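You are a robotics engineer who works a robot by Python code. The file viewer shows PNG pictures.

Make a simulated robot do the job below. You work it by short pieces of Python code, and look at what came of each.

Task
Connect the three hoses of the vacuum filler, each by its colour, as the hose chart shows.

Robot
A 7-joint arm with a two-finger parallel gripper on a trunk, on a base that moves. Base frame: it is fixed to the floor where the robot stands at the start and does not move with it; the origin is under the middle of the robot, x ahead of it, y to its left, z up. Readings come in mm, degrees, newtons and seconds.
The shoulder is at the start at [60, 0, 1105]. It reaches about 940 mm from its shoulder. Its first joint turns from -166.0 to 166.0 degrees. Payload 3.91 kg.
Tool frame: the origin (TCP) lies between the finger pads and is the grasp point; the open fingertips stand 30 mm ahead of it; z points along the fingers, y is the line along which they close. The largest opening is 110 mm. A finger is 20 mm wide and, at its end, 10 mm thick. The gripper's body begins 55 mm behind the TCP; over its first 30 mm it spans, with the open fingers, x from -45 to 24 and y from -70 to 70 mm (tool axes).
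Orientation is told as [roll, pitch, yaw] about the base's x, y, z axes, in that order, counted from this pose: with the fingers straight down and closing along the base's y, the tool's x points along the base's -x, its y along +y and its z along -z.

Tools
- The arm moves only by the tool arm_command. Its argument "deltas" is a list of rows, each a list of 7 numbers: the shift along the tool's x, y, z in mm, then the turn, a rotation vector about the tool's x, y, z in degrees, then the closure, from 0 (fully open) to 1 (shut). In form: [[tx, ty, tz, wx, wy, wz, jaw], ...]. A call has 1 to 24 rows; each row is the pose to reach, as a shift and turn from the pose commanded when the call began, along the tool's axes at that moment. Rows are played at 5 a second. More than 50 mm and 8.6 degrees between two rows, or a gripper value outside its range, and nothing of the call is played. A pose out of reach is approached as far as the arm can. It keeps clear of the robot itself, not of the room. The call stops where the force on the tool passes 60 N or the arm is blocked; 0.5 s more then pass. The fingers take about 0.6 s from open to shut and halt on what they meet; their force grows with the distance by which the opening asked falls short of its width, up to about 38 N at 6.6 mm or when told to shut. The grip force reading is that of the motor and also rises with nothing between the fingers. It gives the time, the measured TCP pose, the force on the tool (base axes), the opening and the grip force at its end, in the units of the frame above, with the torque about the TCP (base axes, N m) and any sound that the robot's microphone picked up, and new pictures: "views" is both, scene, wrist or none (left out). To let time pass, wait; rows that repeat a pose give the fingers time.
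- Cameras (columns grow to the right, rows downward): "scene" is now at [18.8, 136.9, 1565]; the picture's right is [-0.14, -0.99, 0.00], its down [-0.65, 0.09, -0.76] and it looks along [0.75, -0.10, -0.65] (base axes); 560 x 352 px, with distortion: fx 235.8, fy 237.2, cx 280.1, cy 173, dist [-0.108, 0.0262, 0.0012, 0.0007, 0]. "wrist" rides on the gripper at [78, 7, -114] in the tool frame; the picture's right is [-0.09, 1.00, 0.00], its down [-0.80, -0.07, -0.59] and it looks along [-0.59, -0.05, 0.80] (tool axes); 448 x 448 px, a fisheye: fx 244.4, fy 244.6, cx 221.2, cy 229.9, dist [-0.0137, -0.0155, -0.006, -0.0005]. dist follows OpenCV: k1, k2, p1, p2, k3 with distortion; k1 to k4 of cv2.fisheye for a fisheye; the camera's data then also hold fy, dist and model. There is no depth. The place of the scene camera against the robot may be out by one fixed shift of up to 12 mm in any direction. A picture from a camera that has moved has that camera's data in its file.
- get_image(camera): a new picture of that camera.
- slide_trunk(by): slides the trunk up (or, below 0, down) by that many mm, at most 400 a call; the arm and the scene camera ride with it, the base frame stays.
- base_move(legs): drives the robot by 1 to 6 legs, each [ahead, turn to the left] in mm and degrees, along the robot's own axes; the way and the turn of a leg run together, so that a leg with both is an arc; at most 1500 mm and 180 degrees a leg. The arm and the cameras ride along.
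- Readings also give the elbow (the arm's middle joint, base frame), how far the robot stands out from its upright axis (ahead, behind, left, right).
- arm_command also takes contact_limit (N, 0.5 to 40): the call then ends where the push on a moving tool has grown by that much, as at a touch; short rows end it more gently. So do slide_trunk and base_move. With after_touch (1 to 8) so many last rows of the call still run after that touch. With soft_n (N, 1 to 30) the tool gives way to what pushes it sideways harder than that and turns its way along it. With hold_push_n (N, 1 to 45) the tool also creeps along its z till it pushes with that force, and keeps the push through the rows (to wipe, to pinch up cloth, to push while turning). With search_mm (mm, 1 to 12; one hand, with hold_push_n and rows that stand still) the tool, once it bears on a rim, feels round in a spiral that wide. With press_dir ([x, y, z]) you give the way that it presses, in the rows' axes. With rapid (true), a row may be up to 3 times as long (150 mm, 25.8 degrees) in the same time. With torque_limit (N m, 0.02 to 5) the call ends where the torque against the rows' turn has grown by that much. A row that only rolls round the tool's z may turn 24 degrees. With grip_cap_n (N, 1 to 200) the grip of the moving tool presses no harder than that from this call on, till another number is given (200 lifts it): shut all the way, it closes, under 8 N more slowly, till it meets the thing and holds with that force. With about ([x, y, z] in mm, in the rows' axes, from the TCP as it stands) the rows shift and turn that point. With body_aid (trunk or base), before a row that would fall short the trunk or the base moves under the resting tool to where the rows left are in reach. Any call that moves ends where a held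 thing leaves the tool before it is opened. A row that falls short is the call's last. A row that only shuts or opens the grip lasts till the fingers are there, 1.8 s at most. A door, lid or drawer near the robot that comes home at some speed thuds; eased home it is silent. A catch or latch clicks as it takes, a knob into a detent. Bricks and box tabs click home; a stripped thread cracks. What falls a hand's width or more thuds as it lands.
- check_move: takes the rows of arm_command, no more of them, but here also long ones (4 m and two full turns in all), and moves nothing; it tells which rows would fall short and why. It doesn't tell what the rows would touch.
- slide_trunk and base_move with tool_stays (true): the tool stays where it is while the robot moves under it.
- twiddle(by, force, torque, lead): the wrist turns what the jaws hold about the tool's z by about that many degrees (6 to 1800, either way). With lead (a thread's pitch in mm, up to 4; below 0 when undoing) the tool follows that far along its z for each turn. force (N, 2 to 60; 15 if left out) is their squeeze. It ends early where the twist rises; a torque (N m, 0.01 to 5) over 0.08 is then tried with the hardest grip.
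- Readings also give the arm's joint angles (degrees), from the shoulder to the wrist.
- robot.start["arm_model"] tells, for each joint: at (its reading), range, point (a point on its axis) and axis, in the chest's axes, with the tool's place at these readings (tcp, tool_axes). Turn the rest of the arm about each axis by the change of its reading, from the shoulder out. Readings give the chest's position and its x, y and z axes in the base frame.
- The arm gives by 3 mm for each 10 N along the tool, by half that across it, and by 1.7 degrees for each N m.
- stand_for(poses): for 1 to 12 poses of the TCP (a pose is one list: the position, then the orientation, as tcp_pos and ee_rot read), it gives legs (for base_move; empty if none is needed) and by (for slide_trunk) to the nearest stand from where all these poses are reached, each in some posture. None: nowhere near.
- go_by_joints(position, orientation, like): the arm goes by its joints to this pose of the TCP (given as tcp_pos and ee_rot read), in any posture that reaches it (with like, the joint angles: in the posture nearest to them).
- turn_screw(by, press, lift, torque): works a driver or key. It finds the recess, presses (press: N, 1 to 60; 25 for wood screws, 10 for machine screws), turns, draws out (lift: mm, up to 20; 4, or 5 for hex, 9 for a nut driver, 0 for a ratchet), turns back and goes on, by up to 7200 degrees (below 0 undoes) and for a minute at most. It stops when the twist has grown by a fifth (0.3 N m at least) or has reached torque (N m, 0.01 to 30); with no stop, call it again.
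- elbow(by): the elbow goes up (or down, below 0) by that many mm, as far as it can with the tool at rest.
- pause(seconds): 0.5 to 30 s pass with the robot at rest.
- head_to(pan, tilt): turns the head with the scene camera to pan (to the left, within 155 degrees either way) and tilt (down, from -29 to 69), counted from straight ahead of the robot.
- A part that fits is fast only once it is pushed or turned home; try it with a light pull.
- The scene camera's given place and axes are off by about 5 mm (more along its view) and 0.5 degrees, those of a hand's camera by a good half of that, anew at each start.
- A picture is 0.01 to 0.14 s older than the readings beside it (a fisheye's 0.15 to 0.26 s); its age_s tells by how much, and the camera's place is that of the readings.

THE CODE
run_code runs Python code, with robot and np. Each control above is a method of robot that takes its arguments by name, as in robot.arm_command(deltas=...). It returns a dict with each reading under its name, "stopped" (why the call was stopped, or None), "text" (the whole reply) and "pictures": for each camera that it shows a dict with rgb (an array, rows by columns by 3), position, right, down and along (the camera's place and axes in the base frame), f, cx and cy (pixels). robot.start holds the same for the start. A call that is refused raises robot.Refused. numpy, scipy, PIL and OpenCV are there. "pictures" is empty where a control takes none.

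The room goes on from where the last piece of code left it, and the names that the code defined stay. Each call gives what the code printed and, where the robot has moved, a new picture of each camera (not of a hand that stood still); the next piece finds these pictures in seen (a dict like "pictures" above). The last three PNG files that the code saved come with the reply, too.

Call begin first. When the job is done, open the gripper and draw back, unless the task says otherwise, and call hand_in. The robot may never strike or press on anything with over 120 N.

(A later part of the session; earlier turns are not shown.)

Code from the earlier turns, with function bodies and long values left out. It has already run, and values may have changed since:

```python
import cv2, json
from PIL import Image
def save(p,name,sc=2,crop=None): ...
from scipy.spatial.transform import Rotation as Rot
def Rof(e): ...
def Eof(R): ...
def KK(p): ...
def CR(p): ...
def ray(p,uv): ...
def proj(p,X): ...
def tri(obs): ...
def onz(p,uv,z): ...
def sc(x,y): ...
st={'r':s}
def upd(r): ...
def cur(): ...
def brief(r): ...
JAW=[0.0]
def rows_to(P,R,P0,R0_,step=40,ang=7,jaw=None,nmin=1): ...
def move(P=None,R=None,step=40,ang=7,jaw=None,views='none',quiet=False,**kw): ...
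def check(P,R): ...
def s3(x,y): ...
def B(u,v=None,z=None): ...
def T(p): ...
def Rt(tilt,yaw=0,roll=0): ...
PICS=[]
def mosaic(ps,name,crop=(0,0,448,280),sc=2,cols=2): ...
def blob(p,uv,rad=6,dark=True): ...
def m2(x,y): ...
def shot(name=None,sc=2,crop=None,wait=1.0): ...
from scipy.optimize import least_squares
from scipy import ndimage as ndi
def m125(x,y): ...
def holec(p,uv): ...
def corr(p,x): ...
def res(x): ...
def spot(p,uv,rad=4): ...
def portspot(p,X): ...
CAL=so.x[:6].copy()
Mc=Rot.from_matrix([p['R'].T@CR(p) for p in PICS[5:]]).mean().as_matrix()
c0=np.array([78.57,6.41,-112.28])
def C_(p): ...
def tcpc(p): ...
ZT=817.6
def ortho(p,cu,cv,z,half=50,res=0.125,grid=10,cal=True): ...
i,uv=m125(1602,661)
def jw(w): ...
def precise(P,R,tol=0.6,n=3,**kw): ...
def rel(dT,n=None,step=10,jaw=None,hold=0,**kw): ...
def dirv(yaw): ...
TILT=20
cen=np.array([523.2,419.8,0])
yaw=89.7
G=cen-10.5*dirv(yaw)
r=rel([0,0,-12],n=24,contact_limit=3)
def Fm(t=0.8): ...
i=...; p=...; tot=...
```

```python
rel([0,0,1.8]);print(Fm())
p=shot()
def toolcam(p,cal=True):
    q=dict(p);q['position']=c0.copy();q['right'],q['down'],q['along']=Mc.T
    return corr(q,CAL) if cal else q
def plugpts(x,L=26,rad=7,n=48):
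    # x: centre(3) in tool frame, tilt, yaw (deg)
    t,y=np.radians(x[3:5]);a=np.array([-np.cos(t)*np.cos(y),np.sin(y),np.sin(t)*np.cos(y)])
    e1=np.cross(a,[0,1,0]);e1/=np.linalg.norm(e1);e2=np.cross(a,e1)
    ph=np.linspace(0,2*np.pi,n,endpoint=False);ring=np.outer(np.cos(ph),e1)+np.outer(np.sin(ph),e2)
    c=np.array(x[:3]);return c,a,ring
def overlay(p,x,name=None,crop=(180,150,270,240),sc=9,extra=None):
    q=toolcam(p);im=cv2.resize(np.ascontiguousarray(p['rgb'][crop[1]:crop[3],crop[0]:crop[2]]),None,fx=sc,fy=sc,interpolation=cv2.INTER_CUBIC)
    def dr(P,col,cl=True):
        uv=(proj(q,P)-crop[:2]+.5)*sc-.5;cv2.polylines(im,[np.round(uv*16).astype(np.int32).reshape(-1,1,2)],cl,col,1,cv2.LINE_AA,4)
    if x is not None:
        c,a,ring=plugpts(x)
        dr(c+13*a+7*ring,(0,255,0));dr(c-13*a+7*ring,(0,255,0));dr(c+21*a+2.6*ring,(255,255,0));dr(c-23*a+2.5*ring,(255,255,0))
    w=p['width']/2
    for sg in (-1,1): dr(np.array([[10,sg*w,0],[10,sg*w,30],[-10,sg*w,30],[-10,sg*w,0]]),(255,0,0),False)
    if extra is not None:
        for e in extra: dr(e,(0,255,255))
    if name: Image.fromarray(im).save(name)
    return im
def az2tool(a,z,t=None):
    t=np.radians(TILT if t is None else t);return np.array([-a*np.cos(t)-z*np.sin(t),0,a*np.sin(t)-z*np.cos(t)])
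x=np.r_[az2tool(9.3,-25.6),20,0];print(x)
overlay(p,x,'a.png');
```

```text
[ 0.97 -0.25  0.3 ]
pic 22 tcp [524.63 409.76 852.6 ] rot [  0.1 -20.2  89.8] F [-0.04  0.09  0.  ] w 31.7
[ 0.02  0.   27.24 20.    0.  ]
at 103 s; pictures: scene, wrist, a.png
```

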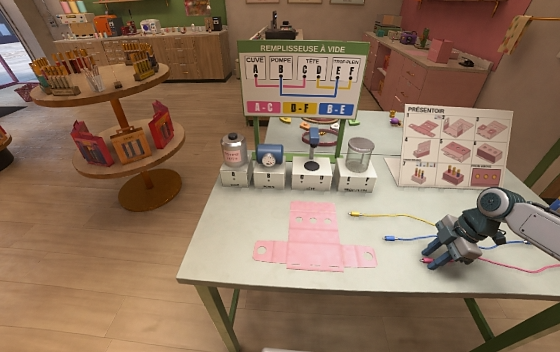

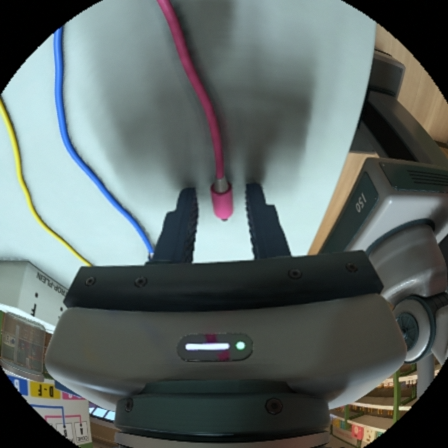

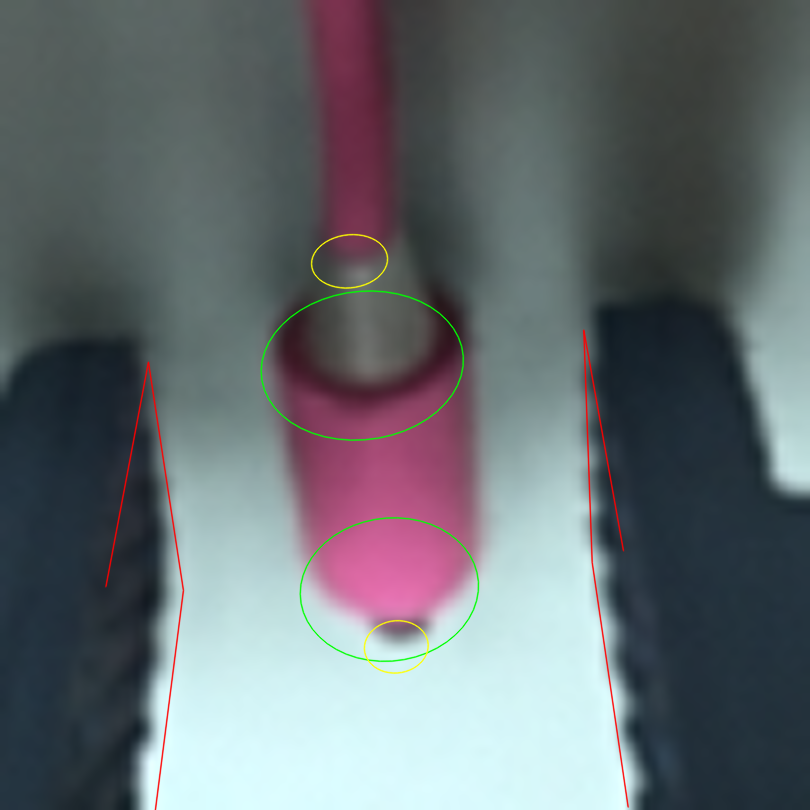

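```python
from scipy.spatial import ConvexHull
def chroma(p,col):
    im=p['rgb'].astype(float);r,g,b=im[...,0],im[...,1],im[...,2]
    return {'p':r-g,'y':(r+g)/2-b,'b':b-(r+g)/2}[col]
def sdist(poly,pts):
    h=ConvexHull(poly);return (pts@h.equations[:,:2].T+h.equations[:,2]).max(1)
def edgepts(p,col,x):
    q=toolcam(p);c,a,ring=plugpts(x);ch=chroma(p,col);out=[]
    ax=lambda s:proj(q,c+s*a)
    d=ax(13)-ax(-13);d/=np.linalg.norm(d);n=np.array([d[1],-d[0]])
    rays=[(ax(s),sg*n) for s in np.linspace(-3,11,8) for sg in (-1,1)]+[(ax(11),np.cos(t)*n+np.sin(t)*d) for t in np.radians(np.arange(15,170,15))]
    ss=np.arange(0,20,.1)
    for o,e in rays:
        P=o+ss[:,None]*e;v=ndi.map_coordinates(ch,[P[:,1],P[:,0]],order=1)
        gq=-np.gradient(ndi.gaussian_filter1d(v,6));gq[:30]=0;j=gq.argmax()
        out.append(P[j])
    return np.array(out)
def fitplug(p,col,x0,zfix=None,free_tilt=False):
    x=np.array(x0,float);q=toolcam(p)
    for it in range(3):
        E=edgepts(p,col,x)
        def mk(v):
            c=az2tool(v[0],v[3] if zfix is None else zfix);c[1]=v[1];return np.r_[c,x0[3],v[2]]
        def f(v):
            c,a,ring=plugpts(mk(v));poly=proj(q,np.vstack([c+13*a+(7+v[4])*ring,c-13*a+(7+v[4])*ring]))
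            return np.r_[sdist(poly,E),v[4]*(3 if zfix is None else .3),(v[3]+28)*.02]
        so_=least_squares(f,[9,0,0,-28,0],loss='soft_l1',f_scale=.4);x=mk(so_.x)
    print('fit a,y,yaw,z,dr',so_.x,'rms',f(so_.x).std().round(2))
    return x,E,so_.x
zrel=ZT+7-852.5
x,E,v=fitplug(p,'p',np.r_[az2tool(8,zrel),20,0],zfix=zrel)
im=overlay(p,x)
for e in E: cv2.circle(im,tuple(np.round((e-[180,150]+.5)*9-.5).astype(int).tolist()),2,(0,0,255),-1)
Image.fromarray(im).save('a.png')
```

```text
fit a,y,yaw,z,dr [  7.81   0.57  -0.23 -28.    -0.39] rms 0.19
at 103 s; pictures: a.png
```

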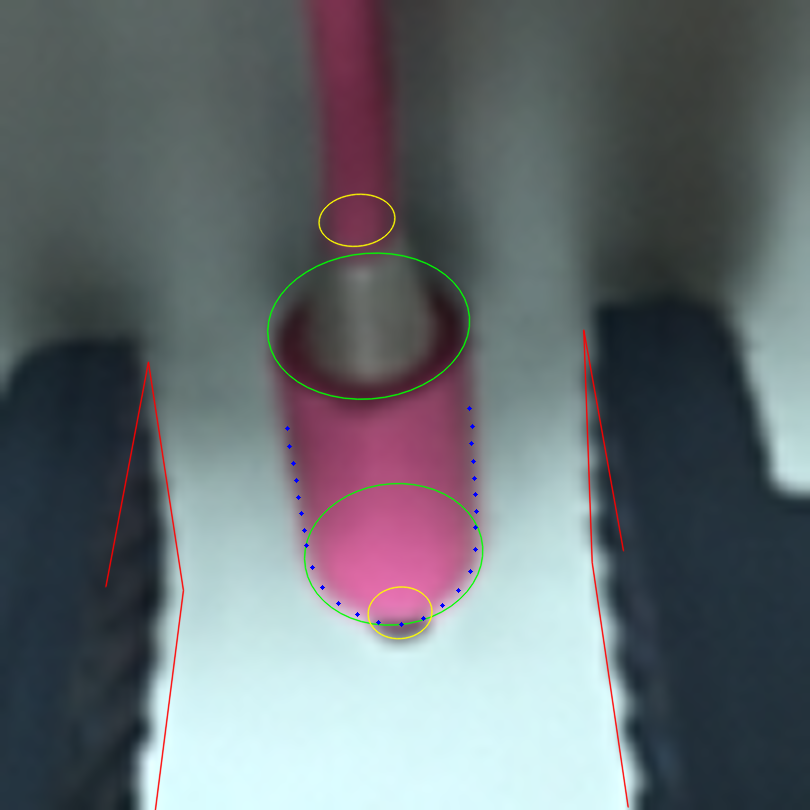

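```python
rel(-3*dirv(yaw));p=shot();x,E,v=fitplug(p,'p',np.r_[az2tool(10.8,zrel),20,0],zfix=zrel)
r=rel([0,0,0],jaw=1.0,hold=4);brief(r)
p=shot();x,E,v=fitplug(p,'p',x,zfix=zrel);im1=overlay(p,x)
r=rel([0,0,40],step=8);brief(r)
p=shot();x,E,v=fitplug(p,'p',x,zfix=zrel);im2=overlay(p,x)
Image.fromarray(np.hstack([im1,im2])).save('a.png')
```

```text
pic 23 tcp [523.75 406.91 851.4 ] rot [  0.1 -20.2  89.8] F [ 0.19 -0.46  0.4 ] w 31.7
fit a,y,yaw,z,dr [ 10.31  -0.22  -0.37 -28.    -0.35] rms 0.22
{'stopped': None, 'time': 106.4, 'tcp_pos': [639.6, 175.4, 851.3], 'ee_rot': [0.1, -20.2, 67.3], 'wrist_force': [-0.5, 0.1, 0.4], 'wrist_torque': [0.02, -0.02, -0.01], 'width': 12.9, 'grasp_force': 37.5, 'joint angles': [-80.4, -61.3, -91.3, 115.6, -43.5, 73.8, -83.7], 'elbow': [281.9, 212.1, 1105.1]}
  >> ['mean force: [-0.03, -0.18, -0.3]', "joints allow a turn about the tool's z of: [300.0, -100.0]"]
pic 24 tcp [523.79 406.81 851.3 ] rot [  0.1 -20.2  89.8] F [-0.79 -0.98 -0.6 ] w 12.9
fit a,y,yaw,z,dr [ 10.8   -0.43   0.09 -28.    -0.35] rms 0.21
{'stopped': None, 'time': 108.8, 'tcp_pos': [639.8, 176.8, 890.7], 'ee_rot': [0.0, -20.2, 67.3], 'wrist_force': [0.4, 0.7, -0.7], 'wrist_torque': [-0.01, 0.01, -0.01], 'width': 12.9, 'grasp_force': 37.9, 'joint angles': [-79.3, -58.9, -87.2, 113.2, -39.8, 77.7, -84.3], 'elbow': [280.9, 222.8, 1123.6]}
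  >> ["joints allow a turn about the tool's z of: [300.0, -100.0]"]
pic 25 tcp [523.72 408.3  890.3 ] rot [  0.1 -20.2  89.8] F [0.34 1.01 0.2 ] w 12.9
fit a,y,yaw,z,dr [ 10.72  -0.3    0.18 -28.    -0.38] rms 0.22
at 110 s; pictures: scene, wrist, a.png
```

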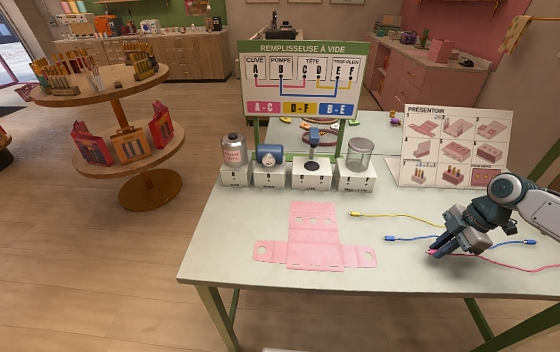

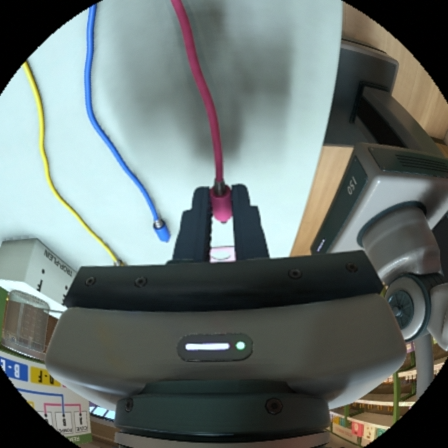

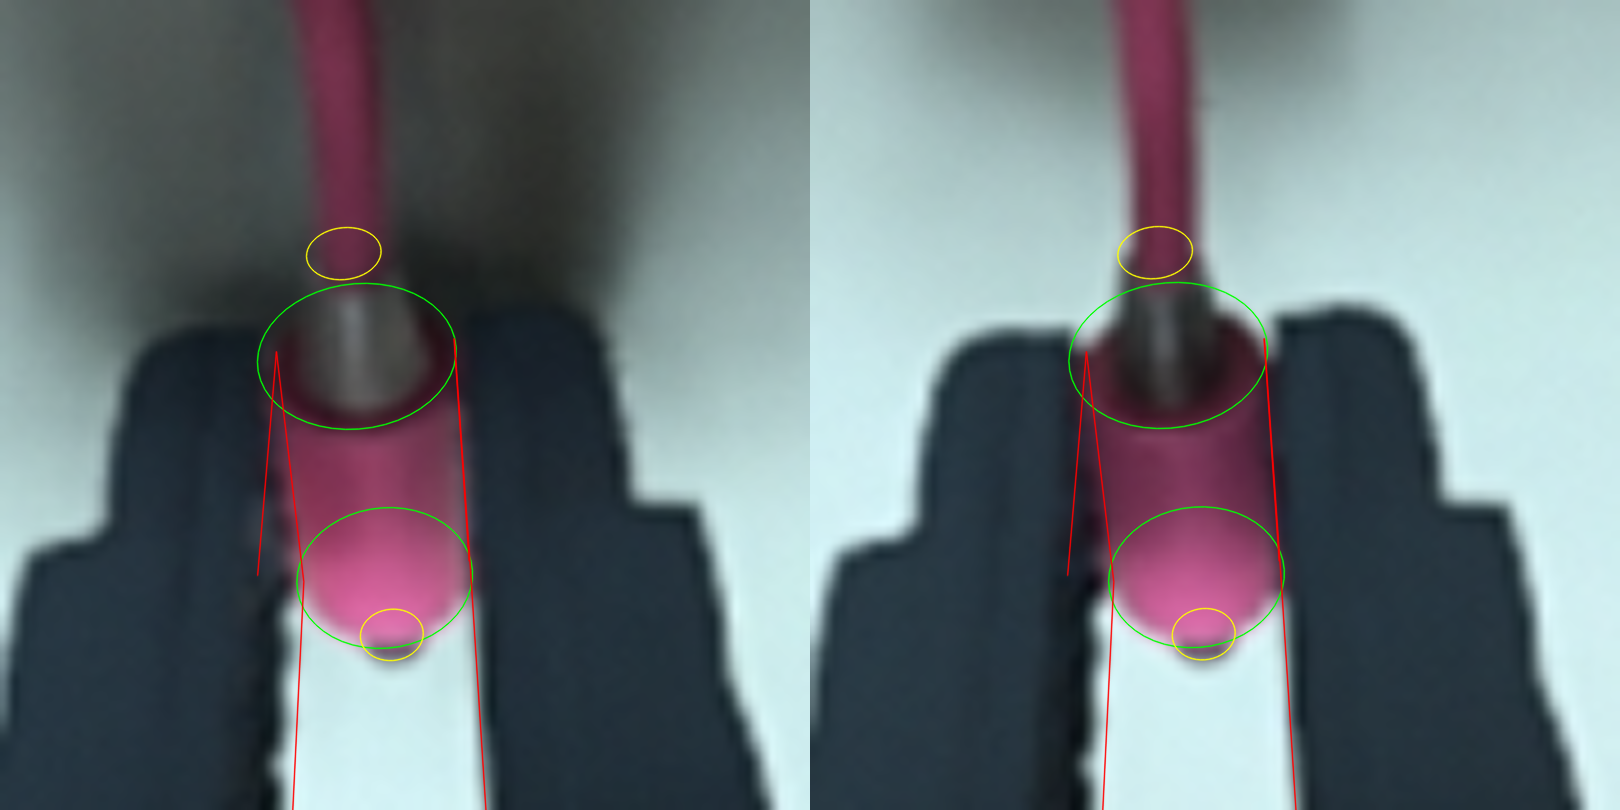

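```python
r=upd(robot.head_to(pan=0,tilt=44))
r=move(B(535,560,920),Rt(20,85),step=12,quiet=True)
r=move(B(560,700,920),Rt(20,75),step=12)
S=robot.get_image(camera='scene')['pictures']['scene'];save(S,'a.png',3,(130,60,560,300))
```

```text
{'stopped': None, 'time': 117.4, 'tcp_pos': [785.6, 432.4, 920.7], 'ee_rot': [0.0, -19.9, 52.5], 'wrist_force': [0.2, -0.4, 0.5], 'wrist_torque': [-0.01, 0.01, -0.05], 'width': 12.9, 'grasp_force': 37.9, 'joint angles': [-101.7, -34.8, -80.8, 128.6, -24.1, 48.1, -42.3], 'elbow': [424.3, 295.0, 1239.6]}
  >> ["joints allow a turn about the tool's z of: [260.0, -170.0]"]
at 118 s; pictures: scene, wrist, a.png
```

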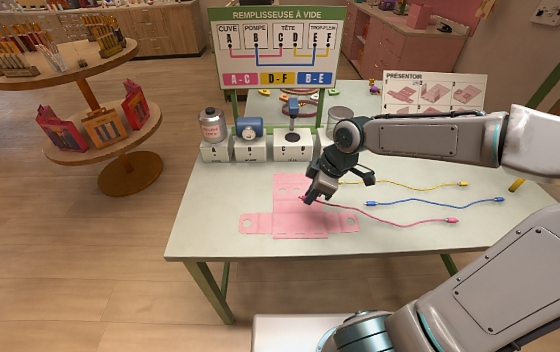

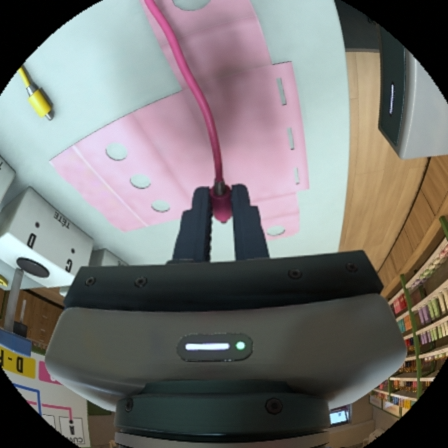

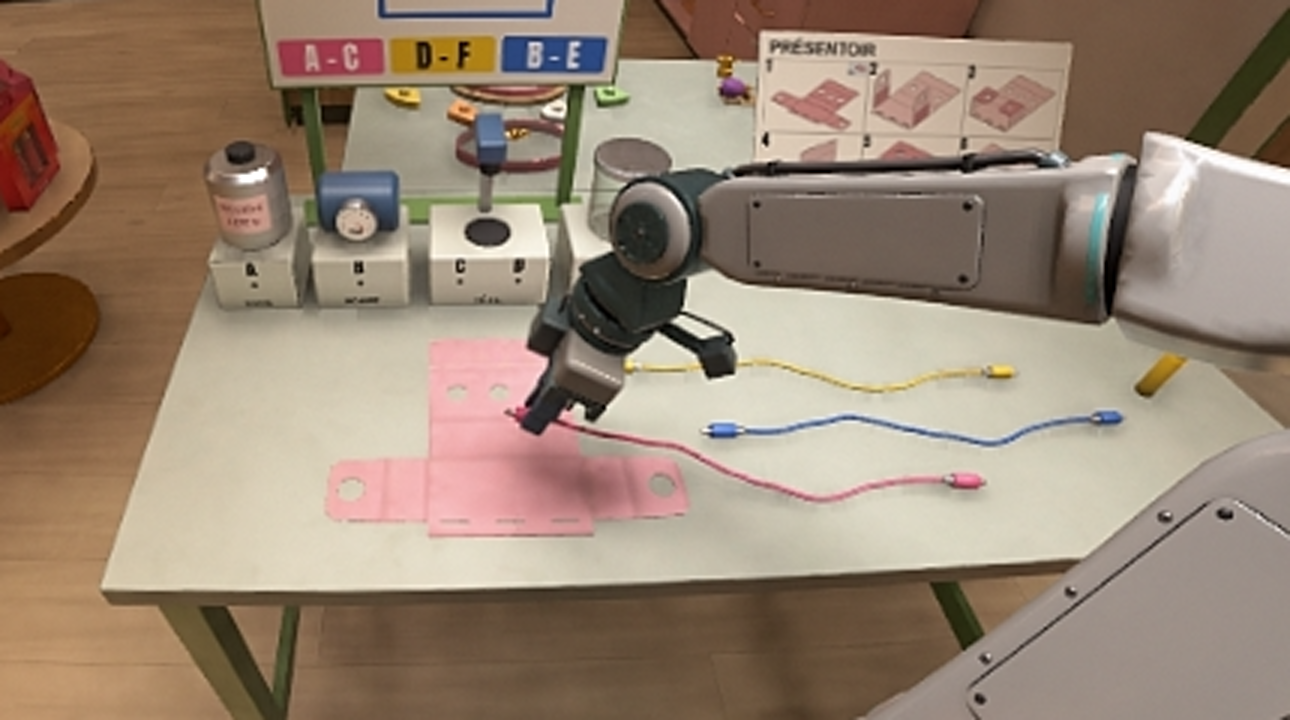

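```python
r=move(B(630,890,910),Rt(20,70),step=12)
S=robot.get_image(camera='scene')['pictures']['scene'];save(S,'a.png',3,(130,60,560,300))
```

```text
{'stopped': None, 'time': 121.4, 'tcp_pos': [924.1, 582.0, 909.7], 'ee_rot': [0.0, -20.3, 47.4], 'wrist_force': [-0.1, -0.5, -1.0], 'wrist_torque': [-0.01, -0.02, 0.04], 'width': 12.9, 'grasp_force': 38.2, 'joint angles': [-152.9, -32.1, -110.3, 111.1, -27.3, 42.0, -18.2], 'elbow': [594.5, 366.4, 1237.9]}
  >> ["joints allow a turn about the tool's z of: [200.0, -180.0]"]
at 122 s; pictures: scene, wrist, a.png
```

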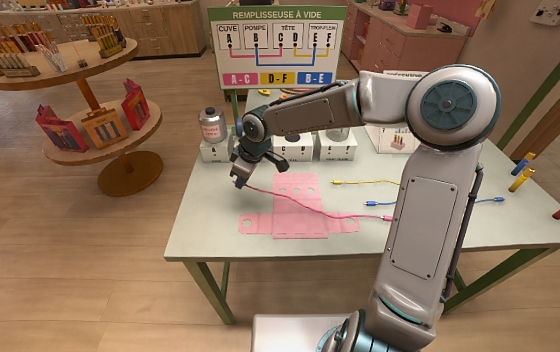

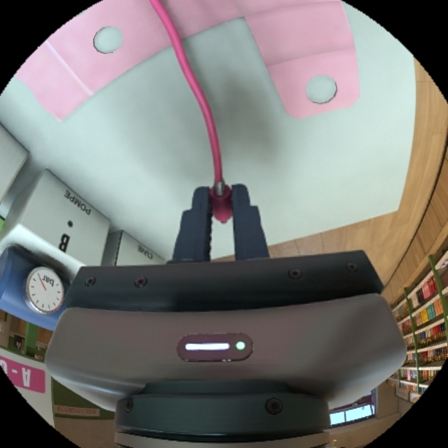

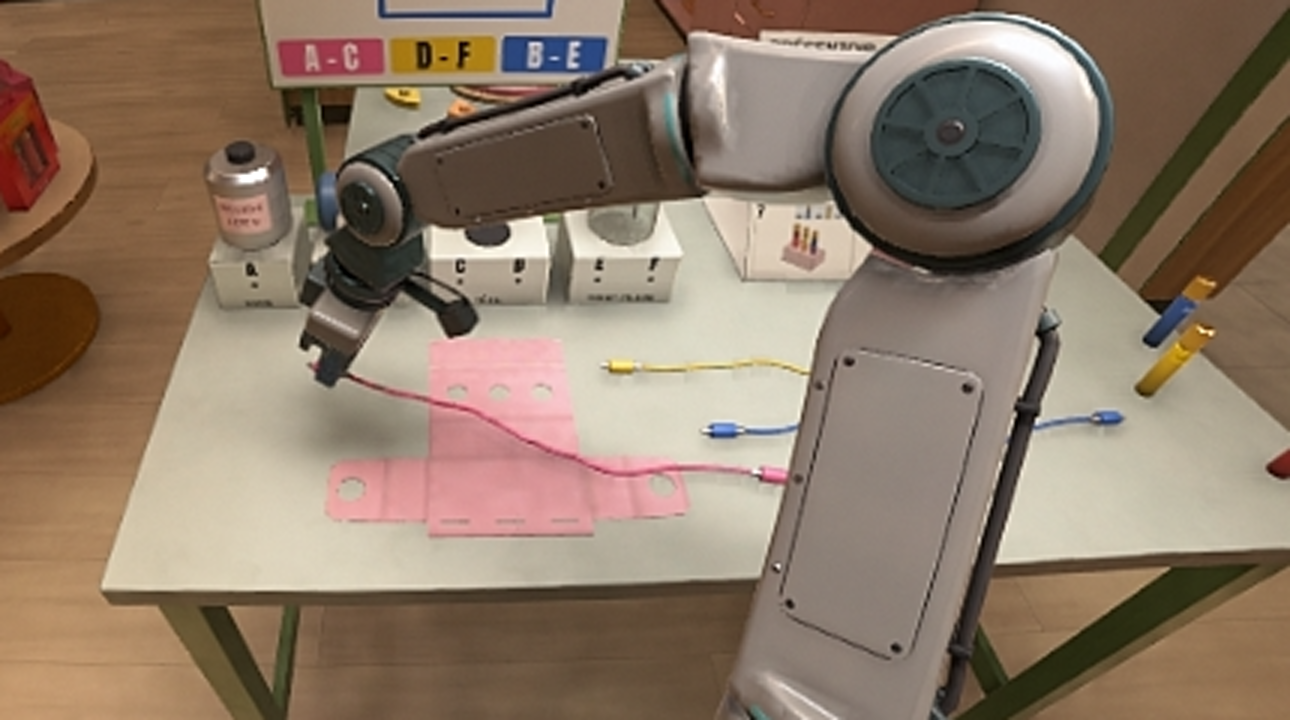

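```python
r=move(B(630,890,860),Rt(20,72),step=10,quiet=True)
r=rel([0,0,-10],n=12,contact_limit=3);brief(r);print(Fm(),T(cur()[0]))
r=rel([0,0,0.5],jaw=jw(32),hold=3)
r=rel([0,0,80],step=15);p=shot('a.png',2)
```

```text
{'stopped': "stopped in row 12: the force on the tool changed by as much as was asked; the commanded pose now lies on the row's line, as far along as the tool got", 'time': 126.1, 'tcp_pos': [920.3, 580.8, 852.5], 'ee_rot': [0.1, -20.0, 49.5], 'wrist_force': [-0.6, 1.0, 0.9], 'wrist_torque': [-0.01, -0.01, 0.01], 'width': 12.9, 'grasp_force': 37.8, 'joint angles': [-157.2, -36.3, -116.3, 114.6, -33.5, 35.6, -16.5], 'elbow': [620.8, 361.6, 1222.3]}
  >> ["joints allow a turn about the tool's z of: [200.0, -180.0]", "stopped in row 12: the force on the tool changed by as much as was asked; the commanded pose now lies on the row's line, as far along as the tool got"]
[-0.56  0.31  0.6 ] [627.98 888.77 852.5 ]
pic 26 tcp [630.02 889.61 931.3 ] rot [  0.2 -19.9  72. ] F [-0.71  0.68 -0.8 ] w 32.0
at 131 s; pictures: scene, wrist, a.png
```

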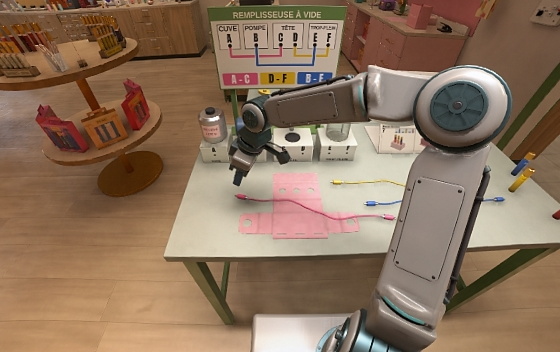

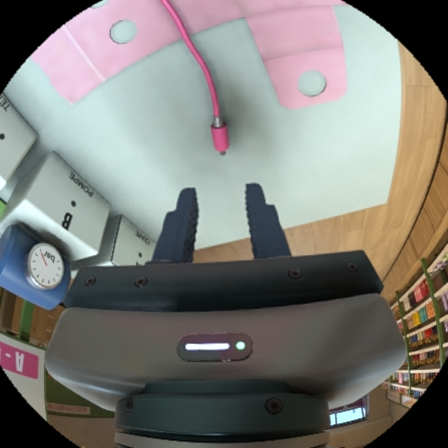

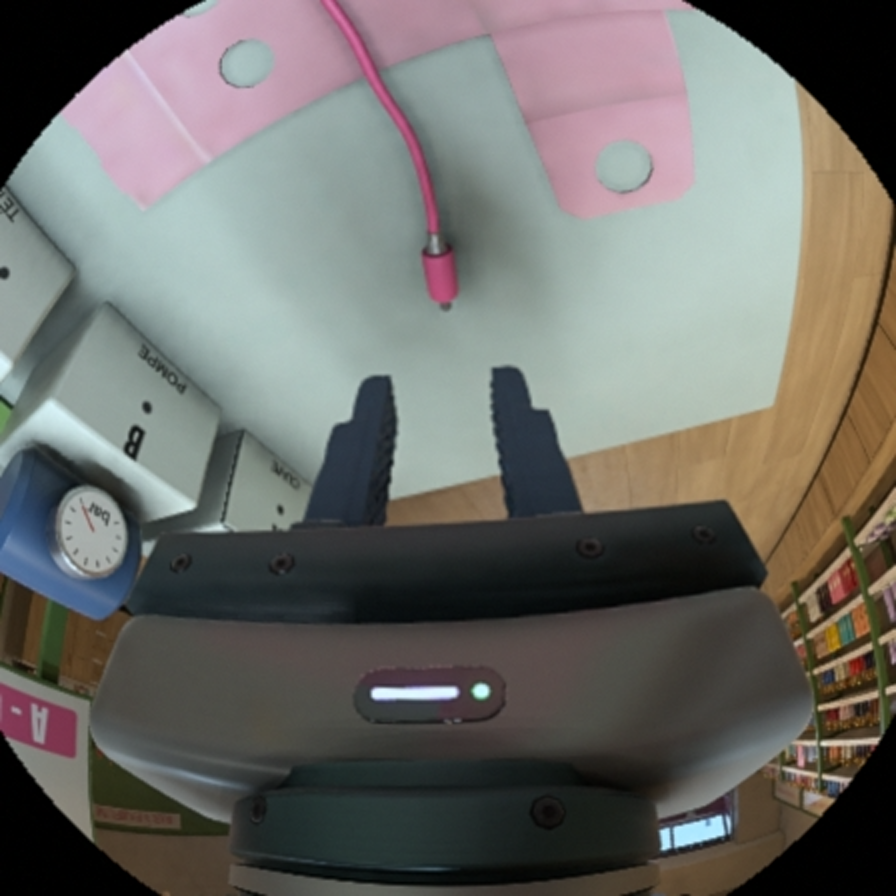

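```python
r=move(B(560,760,1100),Rt(15,40),quiet=True)
r=upd(robot.go_by_joints(position=B(590,640,1100).tolist(),orientation=Eof(Rt(10,0)).tolist(),like=[0,5,0,105,0,60,0]));brief(r)
p=shot()
S=robot.get_image(camera='scene')['pictures']['scene']
Image.fromarray(ortho(p,600,680,ZT+4,half=300,res=.5,grid=50)).save('a.png')
```

```text
{'stopped': None, 'time': 135.9, 'tcp_pos': [790.5, 365.9, 1100.0], 'ee_rot': [0.0, -9.9, -22.6], 'wrist_force': [-0.8, -0.2, 0.7], 'wrist_torque': [0.0, 0.01, 0.04], 'width': 32.0, 'grasp_force': 0.1, 'joint angles': [-6.8, -5.9, -4.5, 103.1, -0.6, 72.9, 1.1], 'elbow': [432.0, 508.5, 1305.3]}
pic 27 tcp [ 590.1  640.8 1100.1] rot [ 0.  -9.9 -0.1] F [-0.27  1.19 -0.2 ] w 32.0
at 137 s; pictures: scene, wrist, a.png
```

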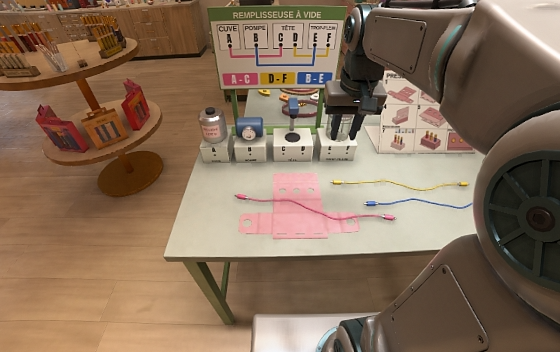

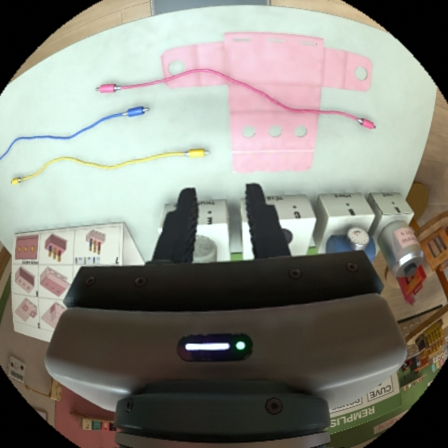

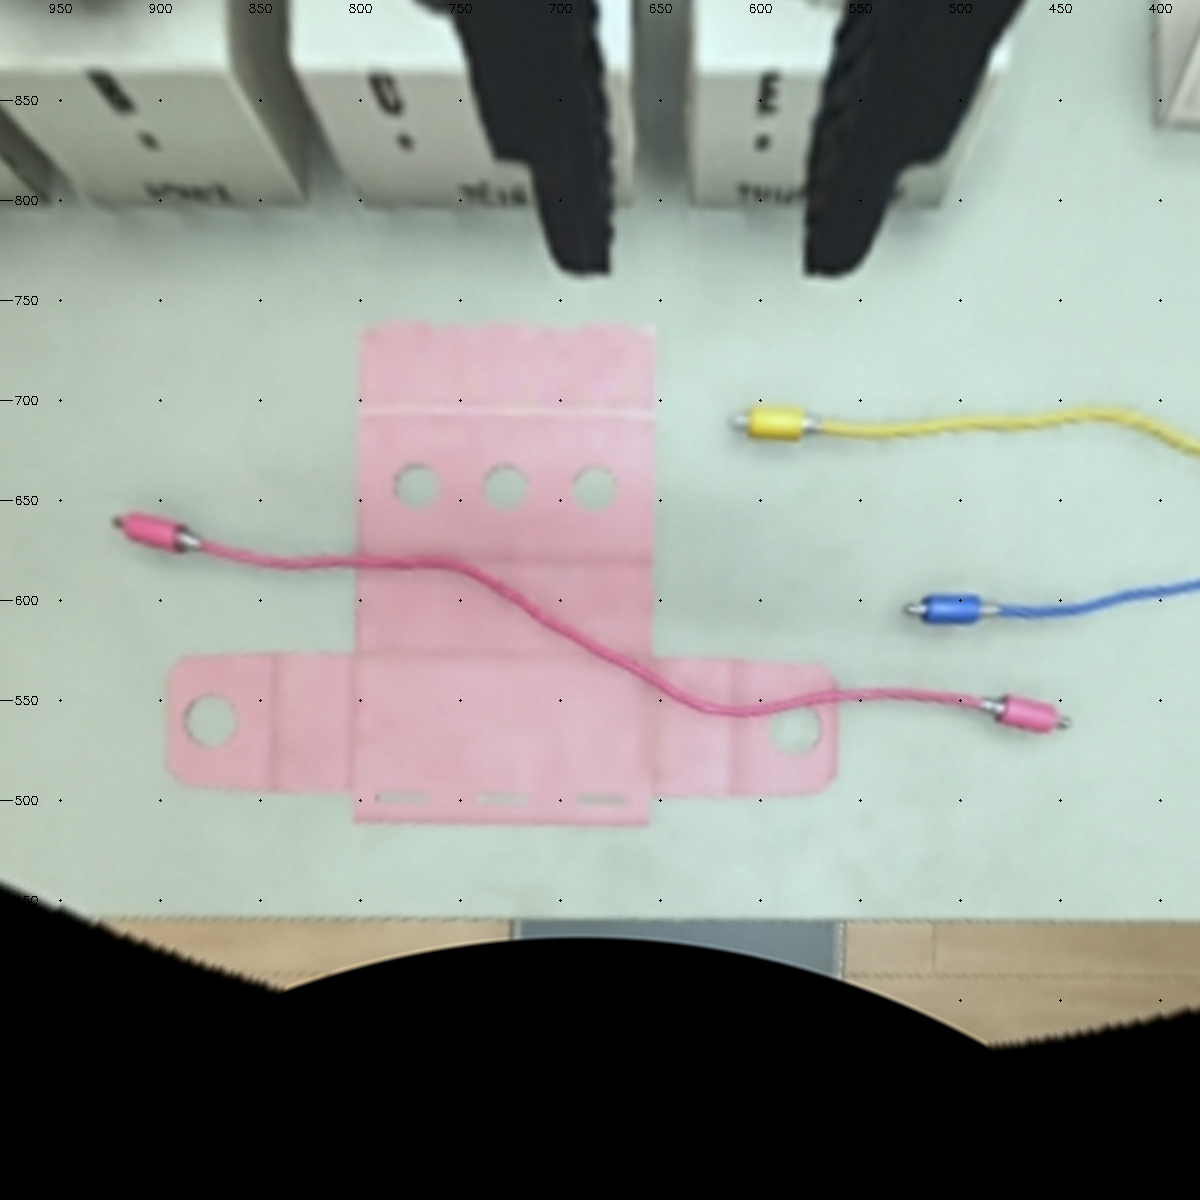

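```python
ZG=852.5;AG=10.8
def hover(col,cu,cv_,yaw,h=20,w=32):
    G=np.array([cu,cv_,0])-AG*dirv(yaw);G[2]=ZG+h
    r=move(B(G+[0,0,50]),Rt(TILT,yaw),jaw=jw(w),quiet=True)
    precise(B(G),Rt(TILT,yaw),tol=1.2,n=2);brief(st['r'])
    p=shot();zr=ZT+7-(T(tcpc(p)[0])[2]+T(p['tcp'])[2])/2
    x,E,v=fitplug(p,col,np.r_[az2tool(AG,zr),TILT,0],zfix=zr)
    overlay(p,x,'a.png',crop=(170,130,280,240),sc=7)
    st['yaw']=yaw;st['v']=v;st['zr']=zr
    return v
check(B(544,476,870),Rt(20,-102))
move(B(560,520,980),Rt(15,-60),quiet=True)
hover('p',542.5,465.5,-102)
```

```text
every row is in reach
{'stopped': None, 'time': 144.1, 'tcp_pos': [685.6, 230.4, 872.2], 'ee_rot': [-0.1, -19.7, -124.0], 'wrist_force': [0.5, -0.5, 0.4], 'wrist_torque': [-0.01, -0.02, 0.01], 'width': 32.0, 'grasp_force': 0.0, 'joint angles': [11.2, 9.5, -2.6, 127.3, -27.5, 45.5, 106.4], 'elbow': [517.7, 451.2, 1297.1]}
  >> ["joints allow a turn about the tool's z of: [70.0, -290.0]"]
pic 28 tcp [545.26 475.45 872.2 ] rot [  -0.1  -19.7 -101.5] F [-0.22  0.02 -0.2 ] w 32.0
fit a,y,yaw,z,dr [  4.92  -1.38  -2.07 -28.    -0.36] rms 0.23
at 145 s; pictures: scene, wrist, a.png
```

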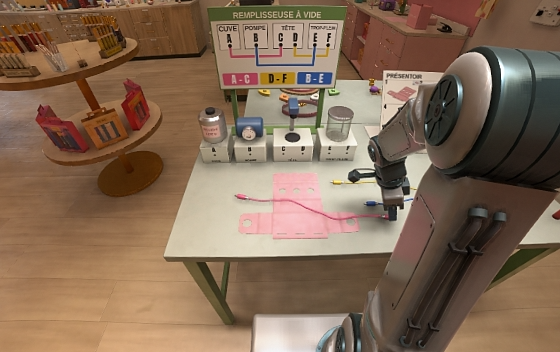

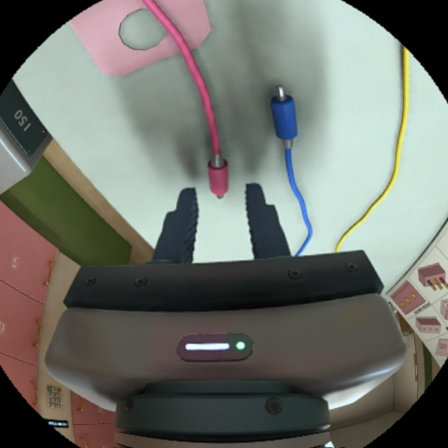

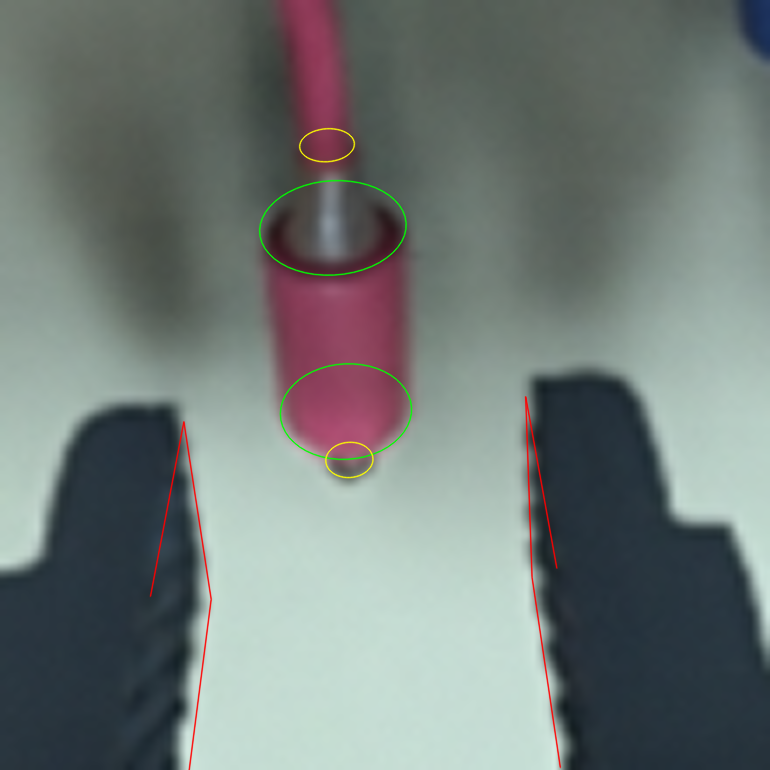

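```python
def relrot(dT,dyaw=0,dtilt=0,n=2,about=None):
    _,Rc=cur();d=Rc.T@B(dT)
    w=Rc.T@np.array([0,0,dyaw])+np.array([0,-dtilt,0])
    n=max(n,int(np.ceil(np.linalg.norm(d)/8)),int(np.ceil(np.linalg.norm(w)/4)))
    kw={} if about is None else {'about':[float(a) for a in about]}
    return upd(robot.arm_command(deltas=[[*map(float,d*i/n),*map(float,w*i/n),JAW[0]] for i in range(1,n+1)],views='none',**kw))
def fixup(v,dz=0):
    yaw=st['yaw'];c=v[0]*dirv(yaw)+v[1]*dirv(yaw+90);ny=yaw+v[2]
    d=c-AG*dirv(ny);d[2]=dz;relrot(d,v[2]);st['yaw']=ny
def down_and_fit(col):
    z=T(cur()[0])[2];fixup(st['v'],dz=-(z-ZG-4))
    r=rel([0,0,-9],n=18,contact_limit=3);print(r['stopped'],T(cur()[0]))
    f=Fm()
    for i in range(5):
        if f[2]>1.8: break
        rel([0,0,-.5]);f=Fm()
    print('touch',f,T(cur()[0]))
    rel([0,0,0.8+max(f[2],0)*.3])
    p=shot();x,E,v=fitplug(p,col,np.r_[az2tool(AG,-27.9),TILT,0],zfix=-27.9)
    if abs(v[0]-AG)>.7 or abs(v[1])>.7 or abs(v[2])>1.5:
        fixup(v);p=shot();x,E,v=fitplug(p,col,x,zfix=-27.9)
    st['x']=x;return overlay(p,x)
def grab(col,lift=40):
    r=rel([0,0,0],jaw=1.0,hold=4)
    p=shot();x,E,v=fitplug(p,col,st['x'],zfix=-27.9);im1=overlay(p,x);st['pgrab']=p;st['zpick']=(T(tcpc(p)[0])[2],T(p['tcp'])[2])
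    r=rel([0,0,lift],step=8);brief(r)
    p=shot();x,E,v=fitplug(p,col,x,zfix=-27.9);im2=overlay(p,x);st['x']=x
    Image.fromarray(np.hstack([im1,im2])).save('b.png');print(st['zpick'])
Image.fromarray(down_and_fit('p')).save('a.png')
grab('p')
```

```text
stopped in row 15: the force on the tool changed by as much as was asked; the commanded pose now lies on the row's line, as far along as the tool got [546.66 481.99 851.4 ]
touch [-1.71 -0.06  3.6 ] [546.79 481.93 851.4 ]
pic 29 tcp [546.76 482.03 851.4 ] rot [  -0.1  -19.7 -103.9] F [-0.47  0.35  0.2 ] w 32.0
fit a,y,yaw,z,dr [ 12.42  -0.45  -0.23 -28.    -0.31] rms 0.2
pic 30 tcp [544.99 478.7  852.  ] rot [  -0.1  -19.7 -103.9] F [-0.16 -0.39 -1.1 ] w 32.0
fit a,y,yaw,z,dr [  9.18   0.13   0.37 -28.    -0.35] rms 0.21
pic 31 tcp [544.99 478.7  852.  ] rot [  -0.1  -19.7 -103.9] F [ 0.14 -0.59 -0.3 ] w 12.7
fit a,y,yaw,z,dr [  9.11  -0.22  -0.07 -28.    -0.48] rms 0.22
{'stopped': None, 'time': 158.6, 'tcp_pos': [687.4, 234.3, 892.4], 'ee_rot': [-0.1, -19.7, -126.4], 'wrist_force': [0.1, 0.3, -0.2], 'wrist_torque': [0.01, -0.03, 0.04], 'width': 12.7, 'grasp_force': 37.5, 'joint angles': [10.3, 7.6, -2.7, 125.7, -25.7, 49.6, 106.9], 'elbow': [501.0, 461.1, 1296.0]}
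  >> ["joints allow a turn about the tool's z of: [70.0, -280.0]"]
pic 32 tcp [545.54 479.47 892.2 ] rot [  -0.1  -19.7 -103.9] F [-0.4  0.7 -1.2] w 12.7
fit a,y,yaw,z,dr [  8.84  -0.2   -0.15 -28.    -0.39] rms 0.29
(np.float64(852.0678975303656), np.float64(852.0))
at 160 s; pictures: scene, wrist, a.png, b.png
```

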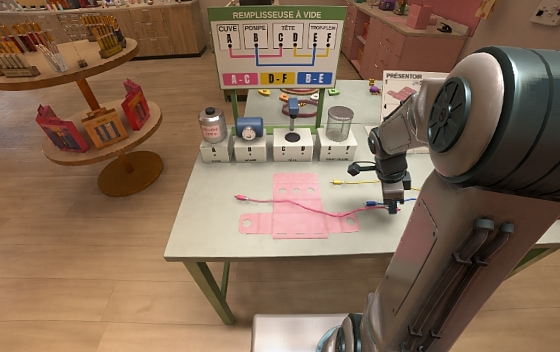

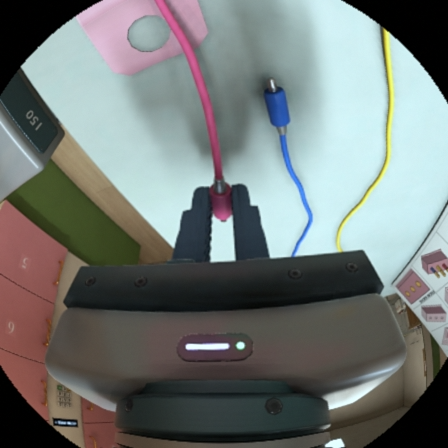

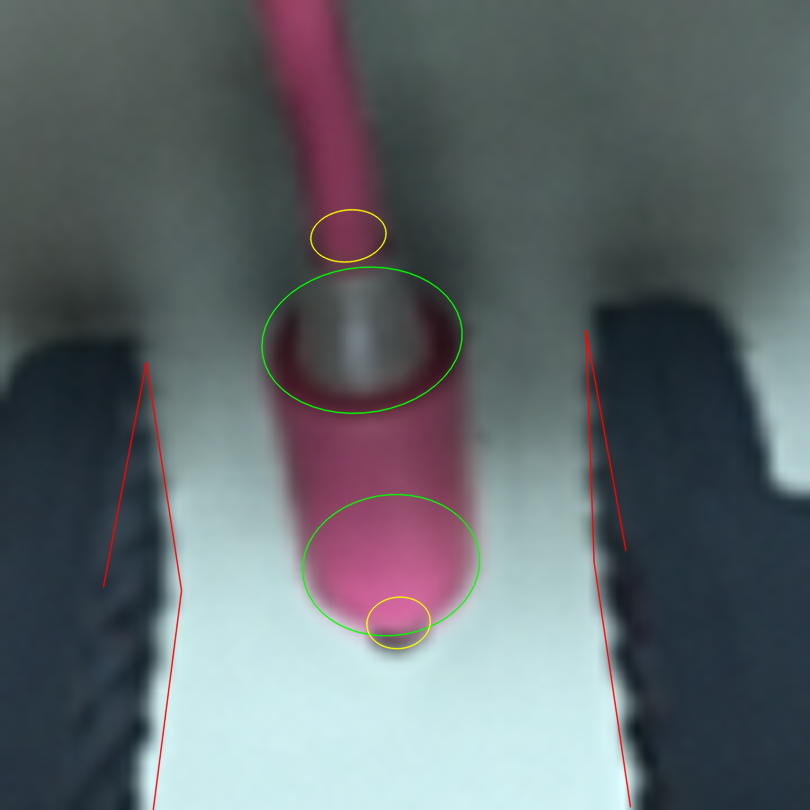

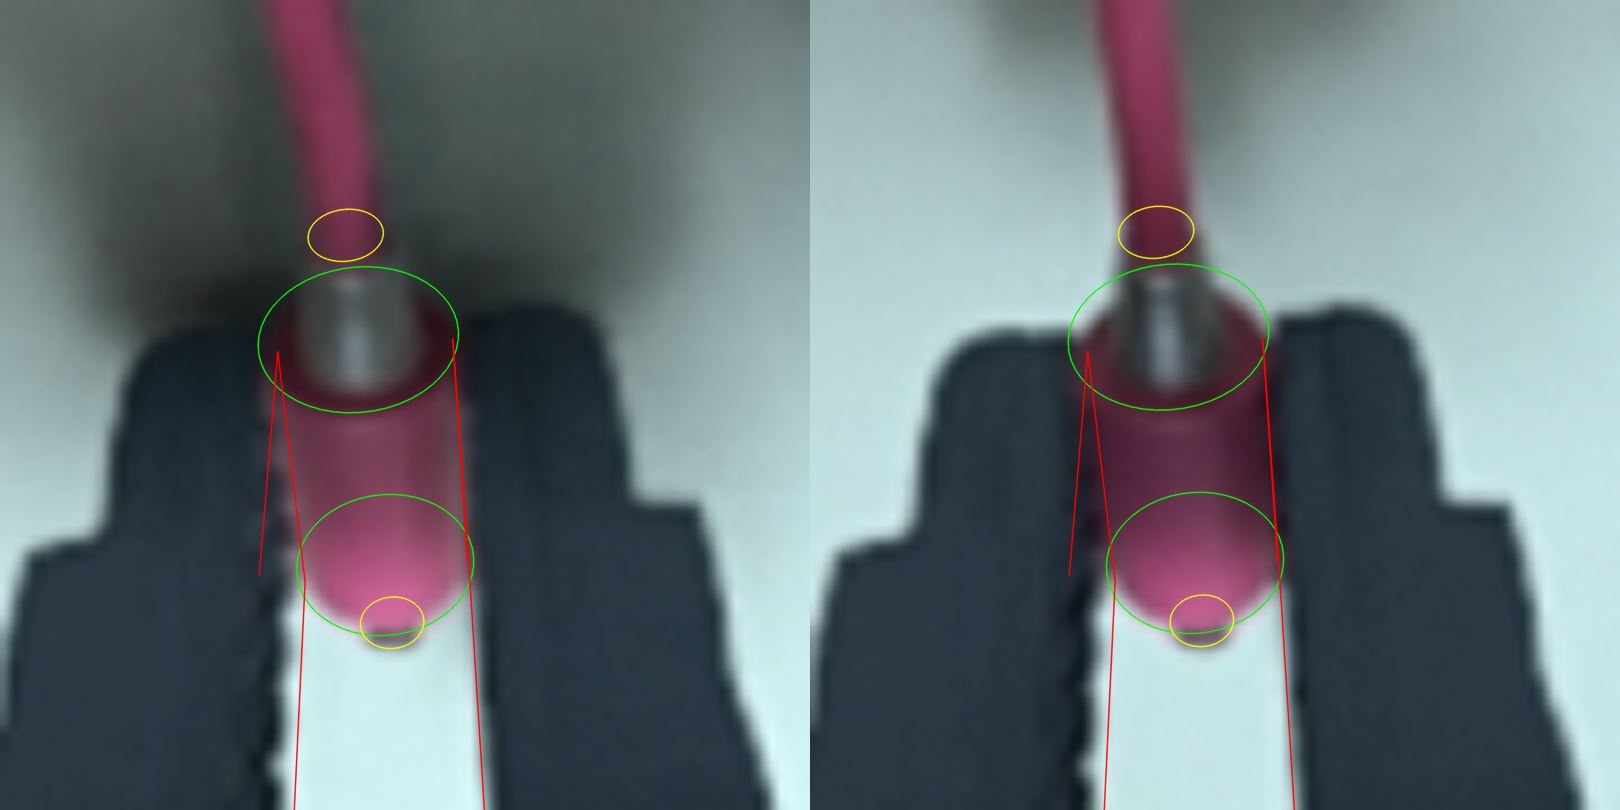

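```python
def scene(name='a.png',crop=(150,90,450,280),sc=4):
    S=robot.get_image(camera='scene')['pictures']['scene'];save(S,name,sc,crop);return S
move(B(590,500,925),Rt(20,-75),step=10,ang=4,quiet=True)
move(B(670,600,925),Rt(20,-35),step=10,ang=4,quiet=True)
scene('a.png')
move(B(720,720,915),Rt(20,-5),step=10,ang=4)
scene('b.png');p=shot()
```

```text
{'stopped': None, 'time': 168.3, 'tcp_pos': [940.7, 389.8, 916.1], 'ee_rot': [-0.2, -19.8, -28.0], 'wrist_force': [0.0, 0.1, -0.1], 'wrist_torque': [-0.01, -0.01, -0.01], 'width': 12.7, 'grasp_force': 37.8, 'joint angles': [2.8, 17.7, 18.4, 108.1, -19.1, 37.4, 31.3], 'elbow': [571.4, 454.6, 1275.6]}
  >> ["joints allow a turn about the tool's z of: [210.0, -240.0]"]
pic 33 tcp [720.   719.93 916.  ] rot [  0.  -19.8  -5. ] F [0.96 0.29 0.  ] w 12.7
at 169 s; pictures: scene, wrist, a.png, b.png
```

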